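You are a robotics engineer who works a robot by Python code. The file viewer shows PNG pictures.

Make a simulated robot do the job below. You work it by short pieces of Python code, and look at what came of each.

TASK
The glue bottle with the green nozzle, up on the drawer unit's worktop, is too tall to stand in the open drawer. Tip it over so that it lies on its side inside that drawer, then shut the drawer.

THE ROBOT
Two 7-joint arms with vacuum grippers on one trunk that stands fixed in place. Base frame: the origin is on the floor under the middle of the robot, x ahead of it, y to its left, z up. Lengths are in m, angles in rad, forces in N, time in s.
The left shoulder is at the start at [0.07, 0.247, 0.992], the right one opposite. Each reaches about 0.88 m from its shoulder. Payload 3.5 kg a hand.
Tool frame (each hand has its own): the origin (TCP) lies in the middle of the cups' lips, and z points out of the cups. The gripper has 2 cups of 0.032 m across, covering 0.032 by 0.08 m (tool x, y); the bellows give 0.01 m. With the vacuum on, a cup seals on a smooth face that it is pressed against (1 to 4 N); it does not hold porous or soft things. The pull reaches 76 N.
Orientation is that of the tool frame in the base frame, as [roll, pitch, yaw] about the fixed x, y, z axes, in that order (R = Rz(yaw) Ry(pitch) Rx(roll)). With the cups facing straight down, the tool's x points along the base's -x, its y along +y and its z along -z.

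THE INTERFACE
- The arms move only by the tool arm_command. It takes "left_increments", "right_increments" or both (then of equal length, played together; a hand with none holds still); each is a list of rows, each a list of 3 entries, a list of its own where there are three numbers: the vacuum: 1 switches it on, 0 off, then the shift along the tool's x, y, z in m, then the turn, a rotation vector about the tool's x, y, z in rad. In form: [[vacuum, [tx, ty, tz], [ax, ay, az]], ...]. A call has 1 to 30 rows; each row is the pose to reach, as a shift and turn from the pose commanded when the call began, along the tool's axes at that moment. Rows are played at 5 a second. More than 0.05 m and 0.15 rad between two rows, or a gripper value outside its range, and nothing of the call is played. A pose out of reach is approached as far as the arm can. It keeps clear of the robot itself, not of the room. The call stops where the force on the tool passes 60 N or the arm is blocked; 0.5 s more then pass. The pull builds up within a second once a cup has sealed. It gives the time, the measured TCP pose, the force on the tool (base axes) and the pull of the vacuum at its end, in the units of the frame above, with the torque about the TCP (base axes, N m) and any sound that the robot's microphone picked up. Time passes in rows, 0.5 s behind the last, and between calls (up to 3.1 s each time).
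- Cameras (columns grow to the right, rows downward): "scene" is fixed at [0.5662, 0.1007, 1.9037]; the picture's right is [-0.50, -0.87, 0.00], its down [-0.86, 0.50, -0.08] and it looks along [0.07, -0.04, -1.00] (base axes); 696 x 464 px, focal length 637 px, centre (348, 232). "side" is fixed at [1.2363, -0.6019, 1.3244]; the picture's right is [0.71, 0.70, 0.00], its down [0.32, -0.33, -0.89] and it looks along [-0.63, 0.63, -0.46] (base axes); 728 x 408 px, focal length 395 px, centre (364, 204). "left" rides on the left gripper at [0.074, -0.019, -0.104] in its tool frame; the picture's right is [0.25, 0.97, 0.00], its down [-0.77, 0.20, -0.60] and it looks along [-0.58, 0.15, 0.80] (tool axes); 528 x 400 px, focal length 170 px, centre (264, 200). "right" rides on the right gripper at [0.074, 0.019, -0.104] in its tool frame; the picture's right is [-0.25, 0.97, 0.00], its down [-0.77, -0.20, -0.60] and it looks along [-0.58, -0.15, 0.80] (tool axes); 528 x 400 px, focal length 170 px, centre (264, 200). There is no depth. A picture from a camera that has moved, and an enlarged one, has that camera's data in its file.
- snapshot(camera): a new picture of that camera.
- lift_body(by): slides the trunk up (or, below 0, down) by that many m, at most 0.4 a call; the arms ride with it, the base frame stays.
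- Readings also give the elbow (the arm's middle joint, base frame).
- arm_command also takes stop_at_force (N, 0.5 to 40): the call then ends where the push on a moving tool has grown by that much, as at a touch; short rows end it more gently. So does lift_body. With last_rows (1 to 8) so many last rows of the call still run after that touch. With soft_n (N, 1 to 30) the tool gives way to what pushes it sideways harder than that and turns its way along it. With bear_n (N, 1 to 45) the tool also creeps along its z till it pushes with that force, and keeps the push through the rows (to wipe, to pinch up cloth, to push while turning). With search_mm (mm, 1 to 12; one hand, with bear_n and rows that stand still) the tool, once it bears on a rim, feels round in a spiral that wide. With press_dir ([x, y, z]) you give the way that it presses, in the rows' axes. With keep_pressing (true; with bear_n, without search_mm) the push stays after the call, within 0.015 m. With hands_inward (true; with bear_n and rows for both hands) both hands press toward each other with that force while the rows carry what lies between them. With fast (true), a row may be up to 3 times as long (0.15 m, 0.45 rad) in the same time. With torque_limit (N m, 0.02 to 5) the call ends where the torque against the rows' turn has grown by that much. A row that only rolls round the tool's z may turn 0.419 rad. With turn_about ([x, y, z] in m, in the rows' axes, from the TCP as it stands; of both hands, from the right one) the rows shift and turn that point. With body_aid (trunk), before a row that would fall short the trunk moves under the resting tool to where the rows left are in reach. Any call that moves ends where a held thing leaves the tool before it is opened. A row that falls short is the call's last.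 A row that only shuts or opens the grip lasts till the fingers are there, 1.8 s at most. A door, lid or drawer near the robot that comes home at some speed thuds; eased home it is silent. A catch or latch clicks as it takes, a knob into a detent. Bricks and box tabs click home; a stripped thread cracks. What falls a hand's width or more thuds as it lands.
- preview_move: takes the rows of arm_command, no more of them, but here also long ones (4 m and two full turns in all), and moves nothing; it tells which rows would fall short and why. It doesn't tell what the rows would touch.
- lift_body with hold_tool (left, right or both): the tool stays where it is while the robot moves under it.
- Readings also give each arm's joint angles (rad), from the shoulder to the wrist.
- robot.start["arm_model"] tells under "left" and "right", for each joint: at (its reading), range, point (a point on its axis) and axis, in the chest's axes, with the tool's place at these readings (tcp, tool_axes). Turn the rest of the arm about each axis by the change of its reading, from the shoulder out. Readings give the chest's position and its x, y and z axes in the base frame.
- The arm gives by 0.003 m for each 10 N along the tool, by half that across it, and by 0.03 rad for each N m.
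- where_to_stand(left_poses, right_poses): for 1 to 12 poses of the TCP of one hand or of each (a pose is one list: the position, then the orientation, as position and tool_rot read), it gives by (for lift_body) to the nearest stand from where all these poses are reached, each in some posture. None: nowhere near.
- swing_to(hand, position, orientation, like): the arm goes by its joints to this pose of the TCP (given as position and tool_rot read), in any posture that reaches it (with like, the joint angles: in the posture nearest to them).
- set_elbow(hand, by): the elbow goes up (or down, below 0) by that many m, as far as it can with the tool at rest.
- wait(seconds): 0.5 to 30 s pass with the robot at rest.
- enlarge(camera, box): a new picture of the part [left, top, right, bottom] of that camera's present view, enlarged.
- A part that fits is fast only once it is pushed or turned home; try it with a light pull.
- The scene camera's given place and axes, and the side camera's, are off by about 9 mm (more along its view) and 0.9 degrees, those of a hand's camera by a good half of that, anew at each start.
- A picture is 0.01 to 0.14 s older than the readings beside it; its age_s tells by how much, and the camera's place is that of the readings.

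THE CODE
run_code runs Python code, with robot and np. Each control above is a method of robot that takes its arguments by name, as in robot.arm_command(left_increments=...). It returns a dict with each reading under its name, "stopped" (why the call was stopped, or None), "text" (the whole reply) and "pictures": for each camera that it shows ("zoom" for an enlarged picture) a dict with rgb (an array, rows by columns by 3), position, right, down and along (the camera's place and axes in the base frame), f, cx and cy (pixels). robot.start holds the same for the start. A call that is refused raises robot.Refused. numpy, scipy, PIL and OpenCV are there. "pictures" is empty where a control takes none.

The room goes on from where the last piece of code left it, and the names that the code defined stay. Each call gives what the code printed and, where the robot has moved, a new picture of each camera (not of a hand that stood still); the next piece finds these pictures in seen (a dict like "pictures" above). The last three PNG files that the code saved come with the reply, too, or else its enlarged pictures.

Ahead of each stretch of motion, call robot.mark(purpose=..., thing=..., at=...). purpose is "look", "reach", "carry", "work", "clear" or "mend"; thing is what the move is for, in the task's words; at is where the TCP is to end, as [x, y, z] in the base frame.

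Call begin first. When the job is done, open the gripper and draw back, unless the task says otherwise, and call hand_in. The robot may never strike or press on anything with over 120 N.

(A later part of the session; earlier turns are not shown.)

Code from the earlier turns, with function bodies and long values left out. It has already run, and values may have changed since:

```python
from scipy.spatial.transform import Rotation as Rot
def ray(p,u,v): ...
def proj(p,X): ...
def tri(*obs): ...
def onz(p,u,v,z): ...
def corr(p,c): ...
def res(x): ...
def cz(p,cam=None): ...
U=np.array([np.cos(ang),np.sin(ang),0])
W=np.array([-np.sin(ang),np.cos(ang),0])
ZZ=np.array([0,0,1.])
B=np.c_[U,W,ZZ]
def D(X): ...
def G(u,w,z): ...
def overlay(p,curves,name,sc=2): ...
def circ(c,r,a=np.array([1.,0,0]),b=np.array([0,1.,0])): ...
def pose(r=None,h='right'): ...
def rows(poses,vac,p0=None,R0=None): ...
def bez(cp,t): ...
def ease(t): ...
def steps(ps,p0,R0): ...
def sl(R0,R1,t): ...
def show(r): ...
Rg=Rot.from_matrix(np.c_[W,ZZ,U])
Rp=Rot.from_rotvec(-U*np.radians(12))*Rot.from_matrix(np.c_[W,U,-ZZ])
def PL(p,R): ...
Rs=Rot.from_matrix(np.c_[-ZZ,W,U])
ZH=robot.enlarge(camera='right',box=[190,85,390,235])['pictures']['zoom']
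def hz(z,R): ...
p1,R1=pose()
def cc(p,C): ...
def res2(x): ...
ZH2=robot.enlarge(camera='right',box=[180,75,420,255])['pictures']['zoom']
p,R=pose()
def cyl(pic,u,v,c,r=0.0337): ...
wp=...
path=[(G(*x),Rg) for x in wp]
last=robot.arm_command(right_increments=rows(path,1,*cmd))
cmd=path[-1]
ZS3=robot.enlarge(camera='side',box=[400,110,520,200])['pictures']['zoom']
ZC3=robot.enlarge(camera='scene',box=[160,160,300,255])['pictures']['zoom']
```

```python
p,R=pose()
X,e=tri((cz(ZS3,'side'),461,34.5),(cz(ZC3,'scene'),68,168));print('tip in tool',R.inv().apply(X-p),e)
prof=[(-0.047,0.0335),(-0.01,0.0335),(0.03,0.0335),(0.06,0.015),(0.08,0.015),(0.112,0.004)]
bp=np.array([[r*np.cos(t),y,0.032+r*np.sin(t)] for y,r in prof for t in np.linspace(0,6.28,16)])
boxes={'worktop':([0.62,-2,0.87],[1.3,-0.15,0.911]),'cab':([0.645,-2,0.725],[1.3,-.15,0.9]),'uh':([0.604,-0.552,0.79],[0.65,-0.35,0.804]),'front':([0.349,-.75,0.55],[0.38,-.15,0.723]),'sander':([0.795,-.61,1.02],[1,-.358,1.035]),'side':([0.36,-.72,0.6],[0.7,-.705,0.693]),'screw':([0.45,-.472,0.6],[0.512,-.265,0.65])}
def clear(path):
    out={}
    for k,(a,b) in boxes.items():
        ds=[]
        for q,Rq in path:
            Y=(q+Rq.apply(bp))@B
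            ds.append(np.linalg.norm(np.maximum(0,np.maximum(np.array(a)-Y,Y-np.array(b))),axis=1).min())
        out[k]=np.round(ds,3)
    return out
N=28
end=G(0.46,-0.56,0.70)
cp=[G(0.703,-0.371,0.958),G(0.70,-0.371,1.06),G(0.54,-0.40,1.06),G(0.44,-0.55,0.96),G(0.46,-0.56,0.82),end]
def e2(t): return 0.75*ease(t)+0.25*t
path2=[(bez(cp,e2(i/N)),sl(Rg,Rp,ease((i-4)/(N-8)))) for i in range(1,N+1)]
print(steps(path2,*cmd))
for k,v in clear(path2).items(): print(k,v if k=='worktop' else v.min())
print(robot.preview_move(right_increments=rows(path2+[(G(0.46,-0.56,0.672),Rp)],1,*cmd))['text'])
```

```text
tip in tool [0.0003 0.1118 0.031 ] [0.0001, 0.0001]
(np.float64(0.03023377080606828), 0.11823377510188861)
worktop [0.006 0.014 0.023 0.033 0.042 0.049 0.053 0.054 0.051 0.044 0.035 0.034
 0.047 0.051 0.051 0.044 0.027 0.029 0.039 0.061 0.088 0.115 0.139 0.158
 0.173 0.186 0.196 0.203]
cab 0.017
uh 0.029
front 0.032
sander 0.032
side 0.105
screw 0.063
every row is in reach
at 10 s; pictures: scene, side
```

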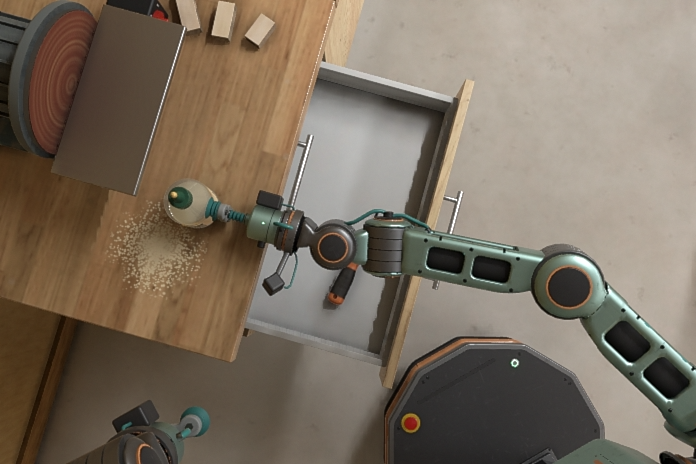

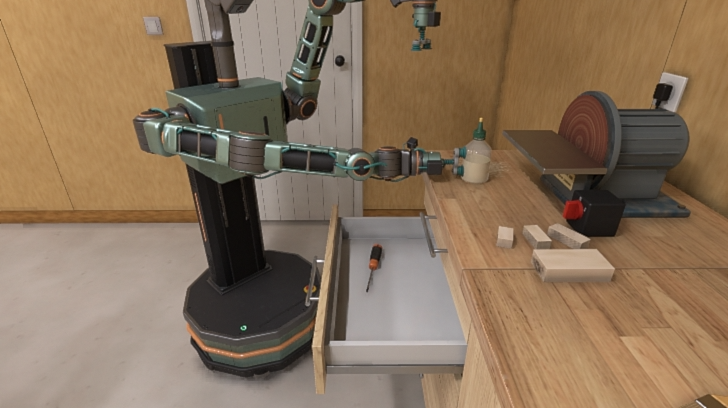

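```python
cp=[G(0.703,-0.371,0.958),G(0.695,-0.371,1.05),G(0.50,-0.40,1.06),G(0.41,-0.55,1.0),G(0.458,-0.56,0.83),end]
path2=[(bez(cp,e2(i/N)),sl(Rg,Rp,ease((i-4)/(N-7)))) for i in range(1,N+1)]
print(steps(path2,*cmd))
cl=clear(path2);print({k:v[4:].min() for k,v in cl.items()})
pv=robot.preview_move(right_increments=rows(path2,1,*cmd))['text'];print(pv)
if pv.startswith('every row') and min(v[4:].min() for v in cl.values())>0.025:
    robot.mark(purpose='carry',thing='glue bottle with the green nozzle',at=G(0.46,-0.56,0.68).tolist())
    last=robot.arm_command(right_increments=rows(path2,1,*cmd));show(last);cmd=path2[-1]
    ZS4=robot.enlarge(camera='side',box=[290,230,500,380])['pictures']['zoom']
```

```text
(np.float64(0.0286518761403949), 0.1128947990148905)
{'worktop': np.float64(0.04), 'cab': np.float64(0.051), 'uh': np.float64(0.035), 'front': np.float64(0.031), 'sander': np.float64(0.049), 'side': np.float64(0.105), 'screw': np.float64(0.063)}
every row is in reach
stopped None t 16.4 uwz [ 0.4615 -0.5601  0.6988] F [ 1.3437  0.0677 -2.6   ] M [-0.0078 -0.304   0.07  ] pull 75.2
axes(uwz cols) [[0.001, 0.978, -0.209], [1.0, -0.002, -0.001], [-0.001, -0.209, -0.978]] q [1.593, -0.365, 0.267, 0.358, 0.862, -0.96, 0.361] elbow [ 0.1999 -0.3623  0.9675] chest [0.0002, -0.0003, 0.991]
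at 16 s; pictures: scene, right, side, 045_zoom.png
```

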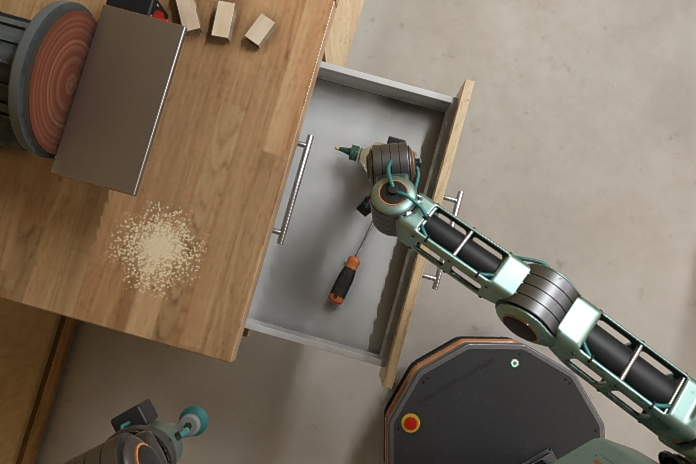

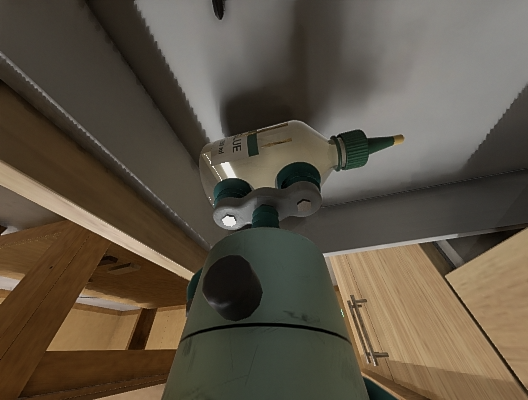

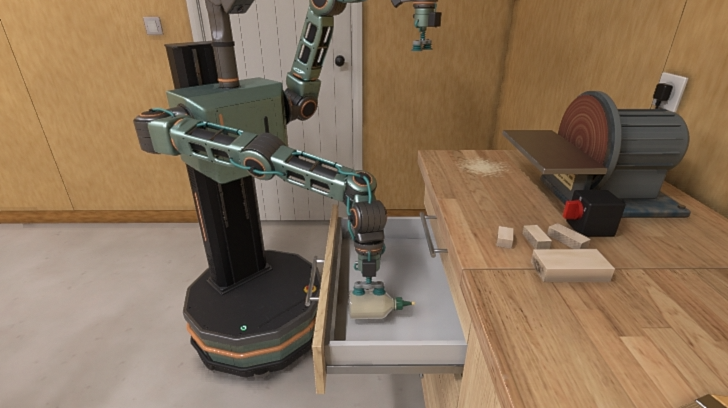

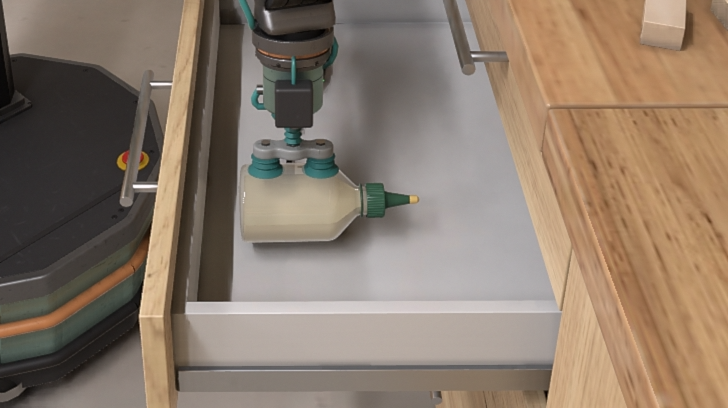

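```python
path=[(G(0.46,-0.56,z),Rp) for z in (0.695,0.690,0.686,0.683,0.681,0.679,0.677,0.675,0.673)]
robot.mark(purpose='carry',thing='glue bottle with the green nozzle',at=G(0.46,-0.56,0.678).tolist())
last=robot.arm_command(right_increments=rows(path,1,*cmd),stop_at_force=2.5);show(last)
print([l for l in last['text'].split('\n') if 'sound' in l or 'stop' in l])
ZS4=robot.enlarge(camera='side',box=[320,265,440,335])['pictures']['zoom']
```

```text
stopped stopped in row 6 (right hand): the force on the tool changed by as much as was asked; the commanded pose now lies on the row's line, as far along as the tool got t 18.1 uwz [ 0.4627 -0.5606  0.6833] F [ 0.0721  0.6362 -1.    ] M [ 0.0276 -0.2829  0.08  ] pull 75.9
axes(uwz cols) [[0.001, 0.978, -0.209], [1.0, -0.002, -0.001], [-0.001, -0.209, -0.978]] q [1.56, -0.367, 0.23, 0.342, 0.812, -0.965, 0.405] elbow [ 0.204  -0.3642  0.9567] chest [0.0, -0.0001, 0.991]
["stopped in row 6 (right hand): the force on the tool changed by as much as was asked; the commanded pose now lies on the row's line, as far along as the tool got"]
at 18 s; pictures: scene, right, side, 048_zoom.png
```

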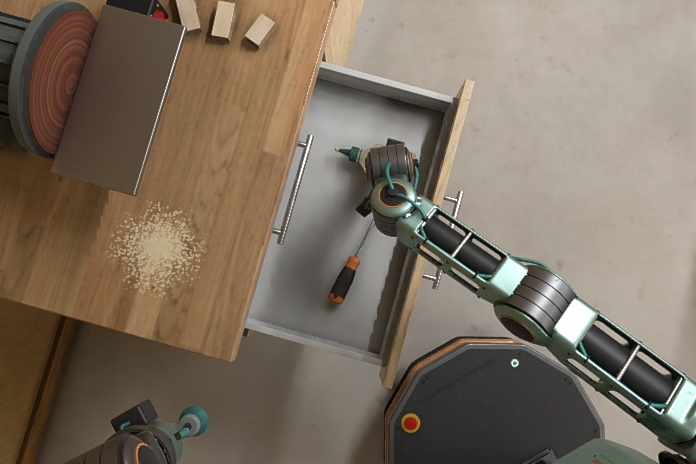

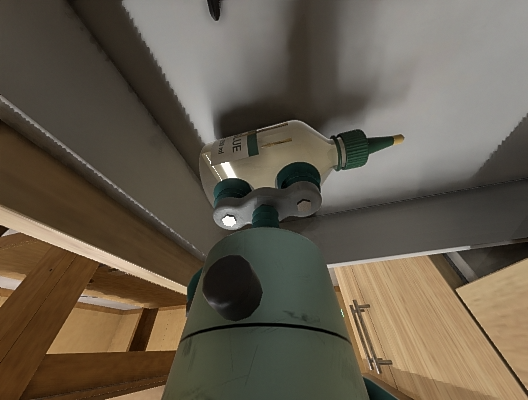

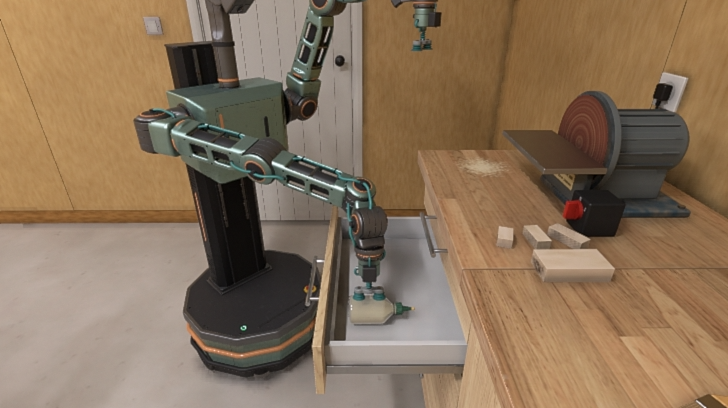

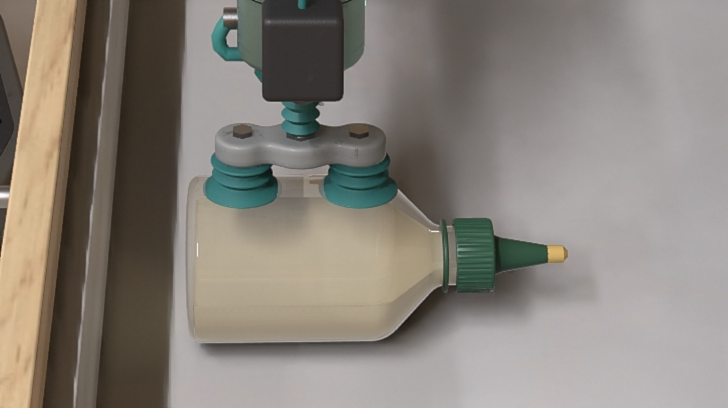

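```python
cmd=(G(0.46,-0.56,0.6835),Rp)
def mk(w,z,Re,N=22):
    cp=[cmd[0],G(0.46,-0.535,0.82),G(0.33,(w-0.5)/2,0.88),G(0.20,w,0.78),G(0.26,w,z+0.003),G(0.325,w,z)]
    return [(bez(cp,e2(i/N)),sl(Rp,Re,ease((i-2)/(N-3)))) for i in range(1,N+1)]
def tilt(R,deg): return Rot.from_rotvec(W*np.radians(deg))*R
Rs2=Rot.from_matrix(np.c_[ZZ,-W,U])
for nm,w,z,Re in (('vert',-0.30,0.675,Rg),('hor camdown',-0.40,0.70,Rs),('hor camup',-0.40,0.70,Rs2),('hor camdown t12',-0.42,0.70,tilt(Rs,12)),('hor camup t12',-0.42,0.70,tilt(Rs2,12)),('hor camdown -.33',-0.33,0.70,Rs)):
    pa=mk(w,z,Re)+[(G(u,w,z),Re) for u in (0.4,0.5,0.55,0.6,0.63,0.65,0.665)]
    try: print(nm,robot.preview_move(right_increments=rows(pa,0,*cmd))['text'])
    except Exception as ex: print(nm,ex)
```

```text
vert right hand would fall short: row 29 (row 29: the arm would meet the robot's body; short by 0.008 m and 0.0 rad; the last pose is in reach with the trunk moved by -0.1 m; with body_aid the robot looks for a place from which the rows are in reach)
hor camdown right hand would fall short: row 14, 15, 16, 17, 29 (row 14: the arm can't take that pose from this posture; short by 0.017 m and 0.14 rad; the last pose is in reach with the trunk moved by -0.15 m; with body_aid the robot looks for a place from which the rows are in reach)
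hor camup right hand would fall short: row 29 (row 29: the arm would meet the robot's body; short by 0.004 m and 0.0 rad; the last pose is in reach with the trunk moved by -0.15 m; with body_aid the robot looks for a place from which the rows are in reach)
hor camdown t12 every row is in reach
hor camup t12 every row is in reach
hor camdown -.33 right hand would fall short: row 13, 14, 15, 16, 17, 18, 19, 20, 21, 22, 23, 24 (row 13: the arm would meet the robot's body; short by 0.009 m and 0.07 rad; another posture of the arm reaches the last pose; with body_aid the robot looks for a place from which the rows are in reach)
at 18 s; pictures: scene, side
```

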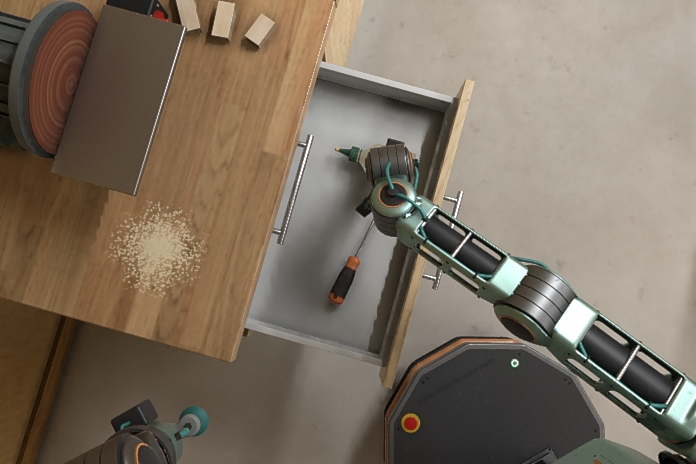

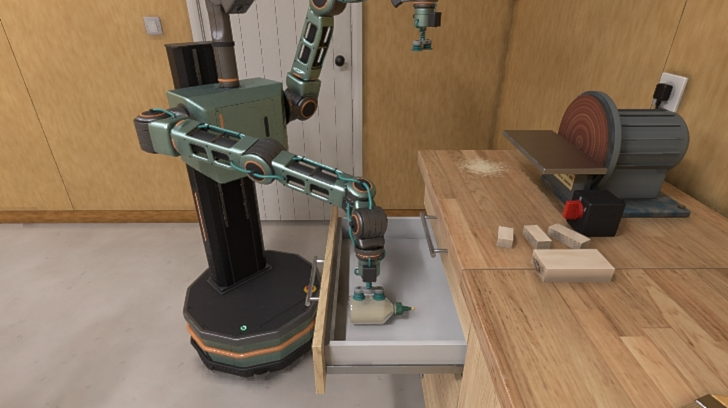

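```python
zt=Rp.as_matrix()[:,2]
path=[(cmd[0]-zt*d,Rp) for d in (0,0,0,0.003,0.012,0.03,0.052,0.072,0.085)]
robot.mark(purpose='clear',thing='glue bottle with the green nozzle',at=path[-1][0].tolist())
last=robot.arm_command(right_increments=rows(path,0,*cmd));show(last);cmd=path[-1];print(D(cmd[0]))
print([l for l in last['text'].split('\n') if 'sound' in l or 'stop' in l])
ZS5=robot.enlarge(camera='side',box=[290,230,500,380])['pictures']['zoom']
```

```text
stopped None t 20.6 uwz [ 0.4624 -0.542   0.7657] F [-0.354  -0.2113 -0.1   ] M [-0.0283 -0.0141 -0.01  ] pull 0.0
axes(uwz cols) [[0.001, 0.978, -0.209], [1.0, -0.002, -0.001], [-0.001, -0.209, -0.978]] q [1.81, -0.335, 0.435, 0.59, 0.962, -0.89, 0.335] elbow [ 0.1992 -0.3662  1.0418] chest [0.0001, -0.0003, 0.9907]
[ 0.46   -0.5423  0.7666]
[]
at 21 s; pictures: scene, right, side, 058_zoom.png
```

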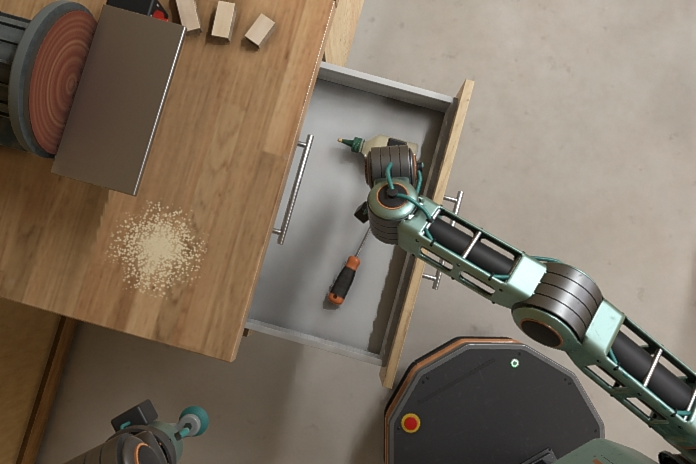

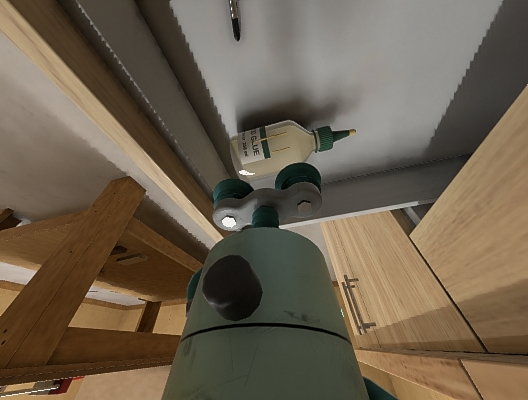

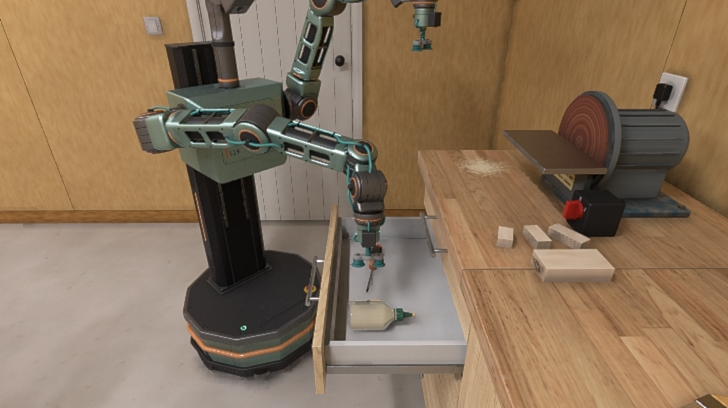

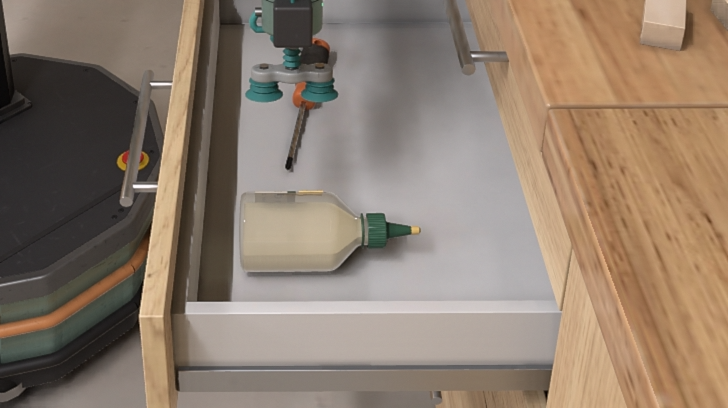

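```python
Re=tilt(Rs,12)
wz=(-0.435,0.699)
N=19
cp=[cmd[0],G(0.39,-0.52,0.80),G(0.28,-0.47,0.81),G(0.265,wz[0],0.715),G(0.325,wz[0],wz[1]+0.002)]
path3=[(bez(cp,e2(i/N)),sl(Rp,Re,0.5*ease(i/N)+0.5*i/N)) for i in range(1,N+1)]
print(steps(path3,*cmd))
gp=[[0.016*np.cos(t),s*0.024+0.016*np.sin(t),z] for s in(1,-1) for t in np.linspace(0,6.28,12) for z in(0,-0.028)]
gp+=[[r*np.cos(t),r*np.sin(t),z] for z,r in((-0.055,0.03),(-0.1,0.04),(-0.15,0.05),(-0.2,0.06)) for t in np.linspace(0,6.28,12)]
gp+=[[0.074+a,0.019+b,-0.112+c] for a in(-.025,.03) for b in(-.025,.025) for c in(-.025,.025)]+[[-0.052,b,c] for b in(-.02,.02) for c in(-.05,-.09)]
bp=np.array(gp)
boxes['handle']=([0.304,-0.552,0.645],[0.35,-0.35,0.66]);boxes['bottle']=([0.41,-0.63,0.6],[0.58,-0.53,0.684])
cl=clear(path3);print({k:v.min() for k,v in cl.items()},cl['front'])
pv=robot.preview_move(right_increments=rows(path3+[(G(u,*wz),Re) for u in (0.4,0.5,0.6,0.65,0.665)],0,*cmd))['text'];print(pv)
if pv.startswith('every row') and min(v.min() for v in cl.values())>0.018 and steps(path3,*cmd)[1]<0.15:
    robot.mark(purpose='reach',thing='the open drawer',at=path3[-1][0].tolist())
    last=robot.arm_command(right_increments=rows(path3,0,*cmd));show(last);cmd=path3[-1]
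    ZS6=robot.enlarge(camera='side',box=[230,200,500,380])['pictures']['zoom']
    ZC6=robot.enlarge(camera='scene',box=[290,90,530,270])['pictures']['zoom']
```

```text
(np.float64(0.021990593219649093), 0.12308703121310584)
{'worktop': np.float64(0.121), 'cab': np.float64(0.147), 'uh': np.float64(0.111), 'front': np.float64(0.021), 'sander': np.float64(0.293), 'side': np.float64(0.168), 'screw': np.float64(0.127), 'handle': np.float64(0.025), 'bottle': np.float64(0.081)} [0.056 0.053 0.051 0.05  0.051 0.052 0.052 0.055 0.052 0.05  0.048 0.047
 0.045 0.041 0.037 0.033 0.028 0.024 0.021]
every row is in reach
stopped None t 25.0 uwz [ 0.3262 -0.4345  0.7001] F [-0.4923  1.2032 -0.4   ] M [-0.0282  0.0283  0.01  ] pull 0.0
axes(uwz cols) [[-0.203, 0.0, -0.979], [0.002, 1.0, -0.0], [0.979, -0.002, -0.203]] q [1.567, 0.529, 0.478, 1.969, -1.011, 0.487, -1.866] elbow [-0.0199 -0.5665  0.9614] chest [0.0, -0.0004, 0.9913]
at 25 s; pictures: scene, right, side, 062_zoom.png, 063_zoom.png
```

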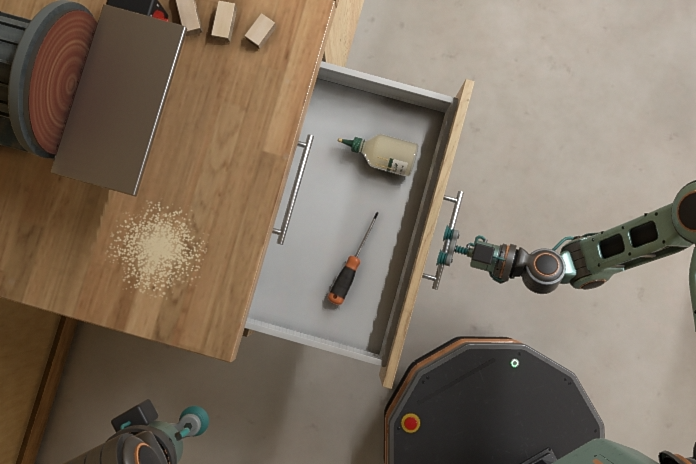

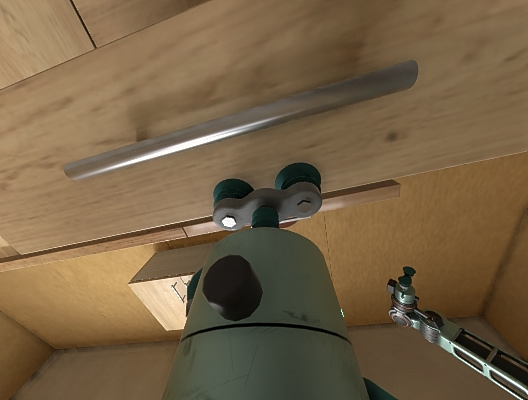

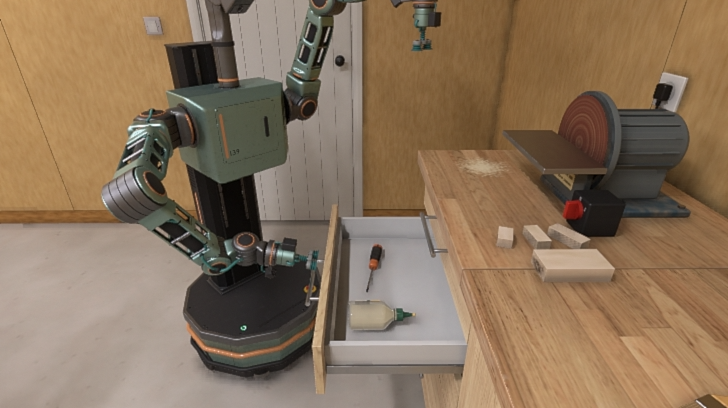

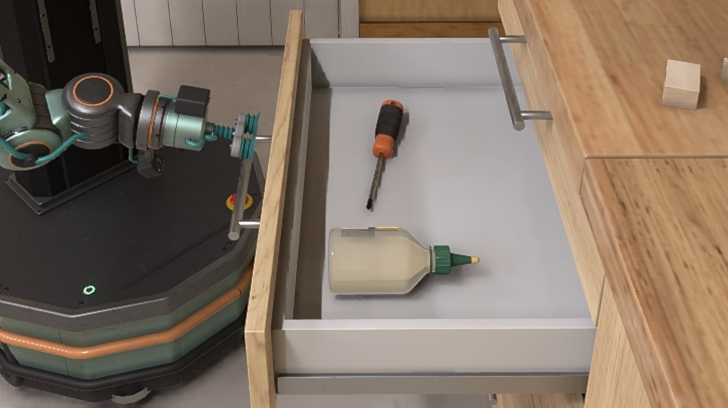

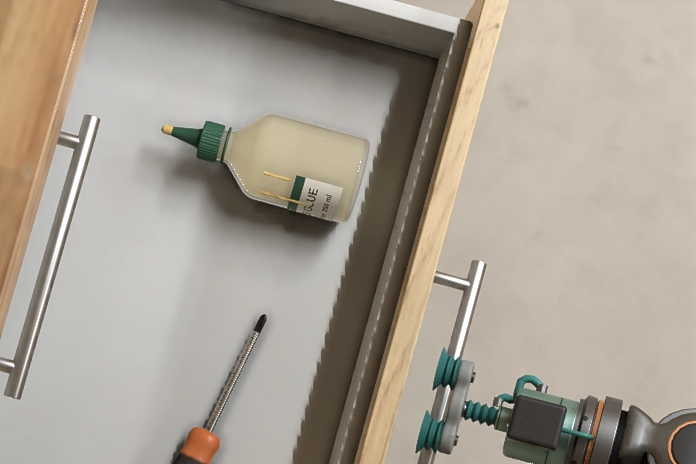

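```python
dv=[0.005,0.007,0.006,0.005,0.005,0.006,0.008,0.011,0.014]+[0.017]*11+[0.015,0.012,0.010,0.008,0.006]
us=0.325+np.cumsum(dv);print(us[-1])
path=[(G(u,*wz),Re) for u in us]
robot.mark(purpose='work',thing='the open drawer',at=G(0.657,*wz).tolist())
last=robot.arm_command(right_increments=rows(path,0,*cmd));show(last);cmd=path[-1]
print([l for l in last['text'].split('\n') if 'sound' in l or 'stop' in l])
if last['stopped'] is None and np.linalg.norm(last['right_contact_force'])<25:
    path=[(G(u,*wz),Re) for u in np.arange(0.634,0.6675,0.003)]
    last=robot.arm_command(right_increments=rows(path,0,*cmd),stop_at_force=14);show(last)
    print(last['text'])
ZS7=robot.enlarge(camera='side',box=[340,190,540,380])['pictures']['zoom']
```

```text
0.6300000000000001
stopped None t 30.4 uwz [ 0.6293 -0.4359  0.6999] F [-3.8896 -0.2034 -0.7   ] M [ 0.0282 -0.0566  0.    ] pull 0.0
axes(uwz cols) [[-0.201, 0.002, -0.98], [0.003, 1.0, 0.001], [0.98, -0.002, -0.201]] q [1.384, -0.105, 0.787, 0.78, -0.403, 0.211, -1.143] elbow [ 0.1594 -0.4241  0.9063] chest [-0.0001, -0.0004, 0.9907]
[]
stopped stopped in row 12 (right hand): the force on the tool changed by as much as was asked; the commanded pose now lies on the row's line, as far along as the tool got t 33.2 uwz [ 0.6578 -0.4364  0.699 ] F [-6.2943 -0.4808 -0.9   ] M [-0.0143 -0.0565  0.04  ] pull 0.1
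axes(uwz cols) [[-0.202, 0.001, -0.979], [0.002, 1.0, 0.0], [0.979, -0.002, -0.202]] q [1.286, -0.232, 0.792, 0.454, -0.365, 0.052, -1.086] elbow [ 0.1744 -0.378   0.8732] chest [0.0009, -0.0003, 0.9909]
time_s: 33.2
left_position: [0.5151, 0.3575, 1.1953]
left_tool_rot: [3.142, -0.001, -3.141]
left_contact_force: [0.3, -0.1, -0.6]
left_moment: [0.01, -0.01, 0.03]
left_pull: 0.0
left_joint angles: [2.864, 0.105, -0.253, 1.189, -0.321, -1.663, 0.049]
left_elbow: [0.1953, 0.2887, 1.3252]
right_position: [0.7733, 0.1583, 0.699]
right_tool_rot: [3.14, 1.367, -2.358]
right_contact_force: [-4.1, -4.8, -0.9]
right_moment: [0.03, -0.05, 0.04]
right_pull: 0.1
right_joint angles: [1.286, -0.232, 0.792, 0.454, -0.365, 0.052, -1.086]
right_elbow: [0.3909, -0.1431, 0.8732]
right joints allow a turn about the tool's z of: [5.76, -2.793]
trunk travel left (down, up): [-0.487, 0.353]
chest position: [0.0009, -0.0003, 0.9909]
chest axes: [[1.0, 0.0001, 0.0004], [-0.0001, 1.0, 0.0005], [-0.0004, -0.0005, 1.0]]
heard: click
stopped in row 12 (right hand): the force on the tool changed by as much as was asked; the commanded pose now lies on the row's line, as far along as the tool got
at 33 s; pictures: scene, right, side, 067_zoom.png
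```

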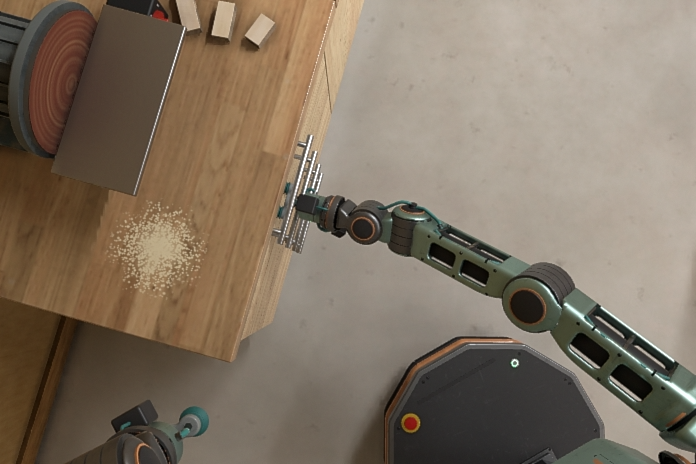

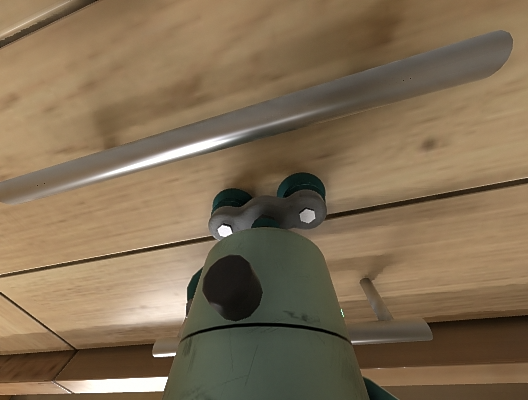

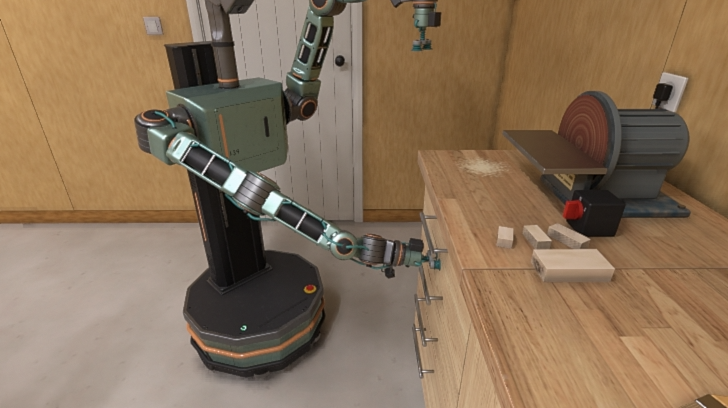

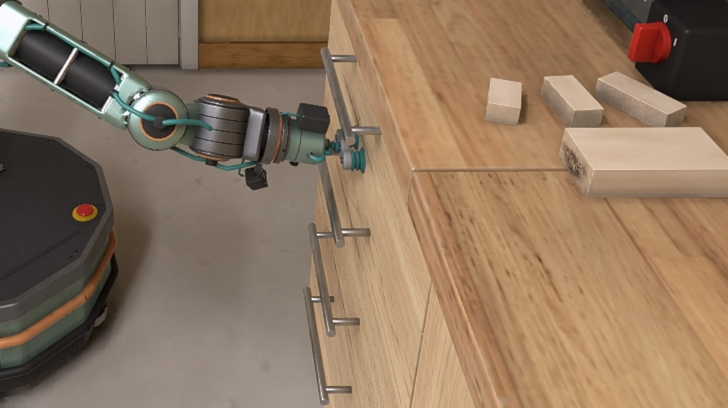

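```python
cmd=(G(0.658,*wz),Re)
path=[(cmd[0]+G(-0.15,0,0.04)*ease(i/8),Re) for i in range(1,9)]
robot.mark(purpose='clear',thing='the drawer',at=path[-1][0].tolist())
last=robot.arm_command(right_increments=rows(path,0,*cmd));show(last);cmd=path[-1]
print([l for l in last['text'].split('\n') if 'heard' in l])
ZS8=robot.enlarge(camera='side',box=[380,205,480,385])['pictures']['zoom']
ZC8=robot.enlarge(camera='scene',box=[240,120,370,265])['pictures']['zoom']
hs=[[G(0.611,-0.551,z),G(0.611,-0.3515,z)] for z in(0.7975,0.6525)]
overlay(cz(ZS8,'side'),hs,'o1.png');overlay(cz(ZC8,'scene'),hs,'o2.png')
```

```text
stopped None t 35.1 uwz [ 0.5096 -0.4345  0.7386] F [-0.2094  1.2026 -0.4   ] M [-0.0566  0.0001 -0.02  ] pull 0.1
axes(uwz cols) [[-0.203, 0.001, -0.979], [0.002, 1.0, 0.0], [0.979, -0.002, -0.203]] q [1.642, 0.197, 0.691, 1.511, -0.56, 0.508, -1.319] elbow [ 0.0879 -0.5113  0.9889] chest [0.0005, 0.0002, 0.9881]
[]
at 35 s; pictures: scene, right, side, o1.png, o2.png
```

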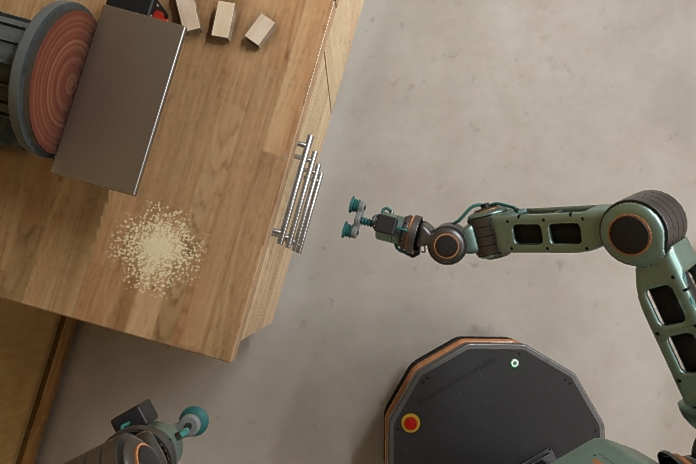

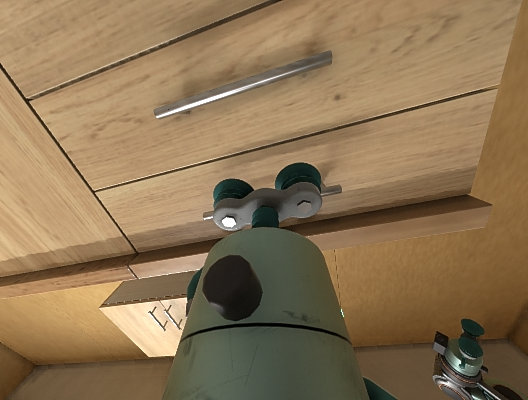

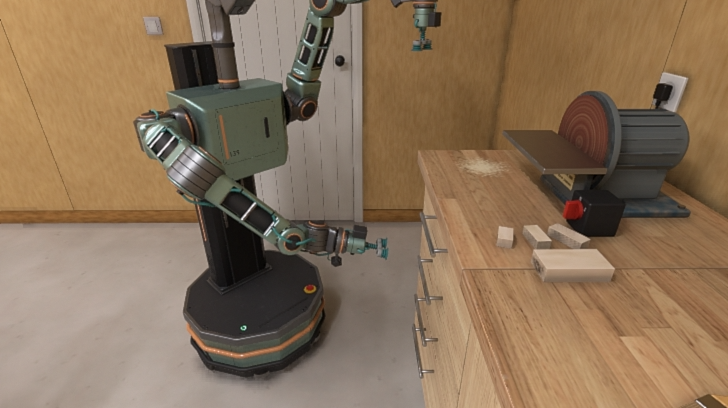

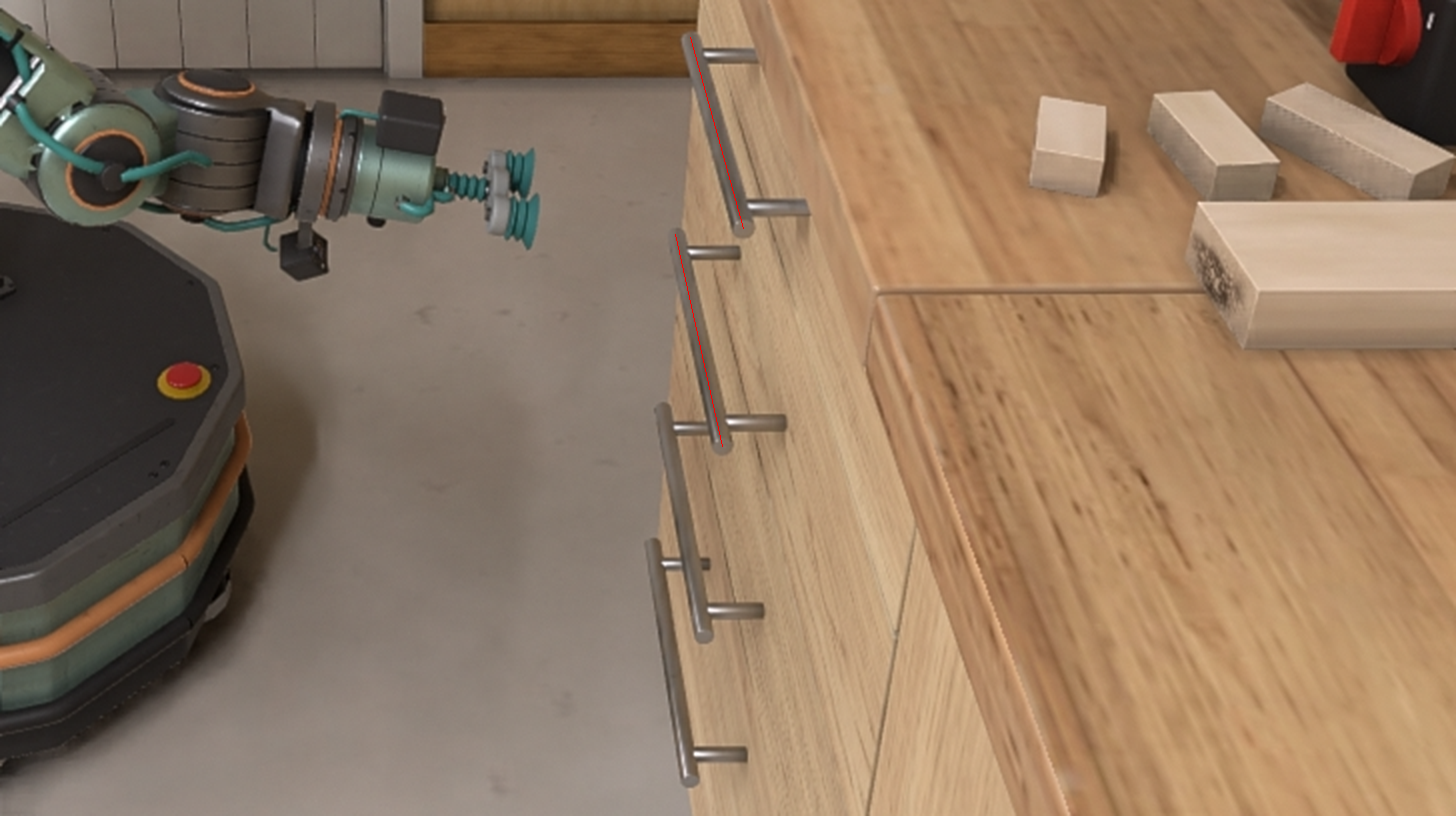

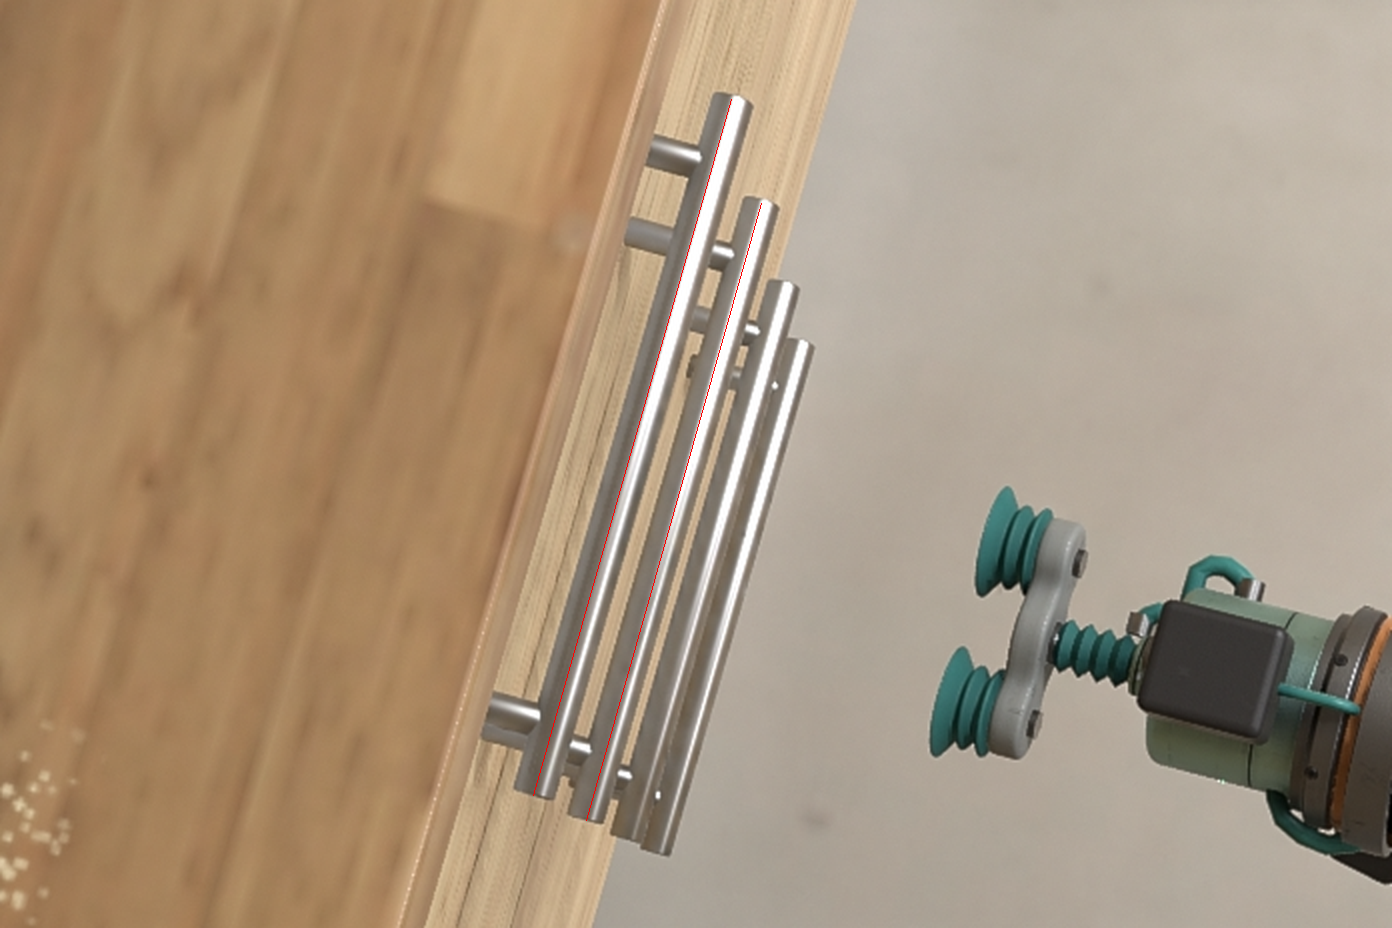

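Request:
hand_in()

```text
Handed in.
```

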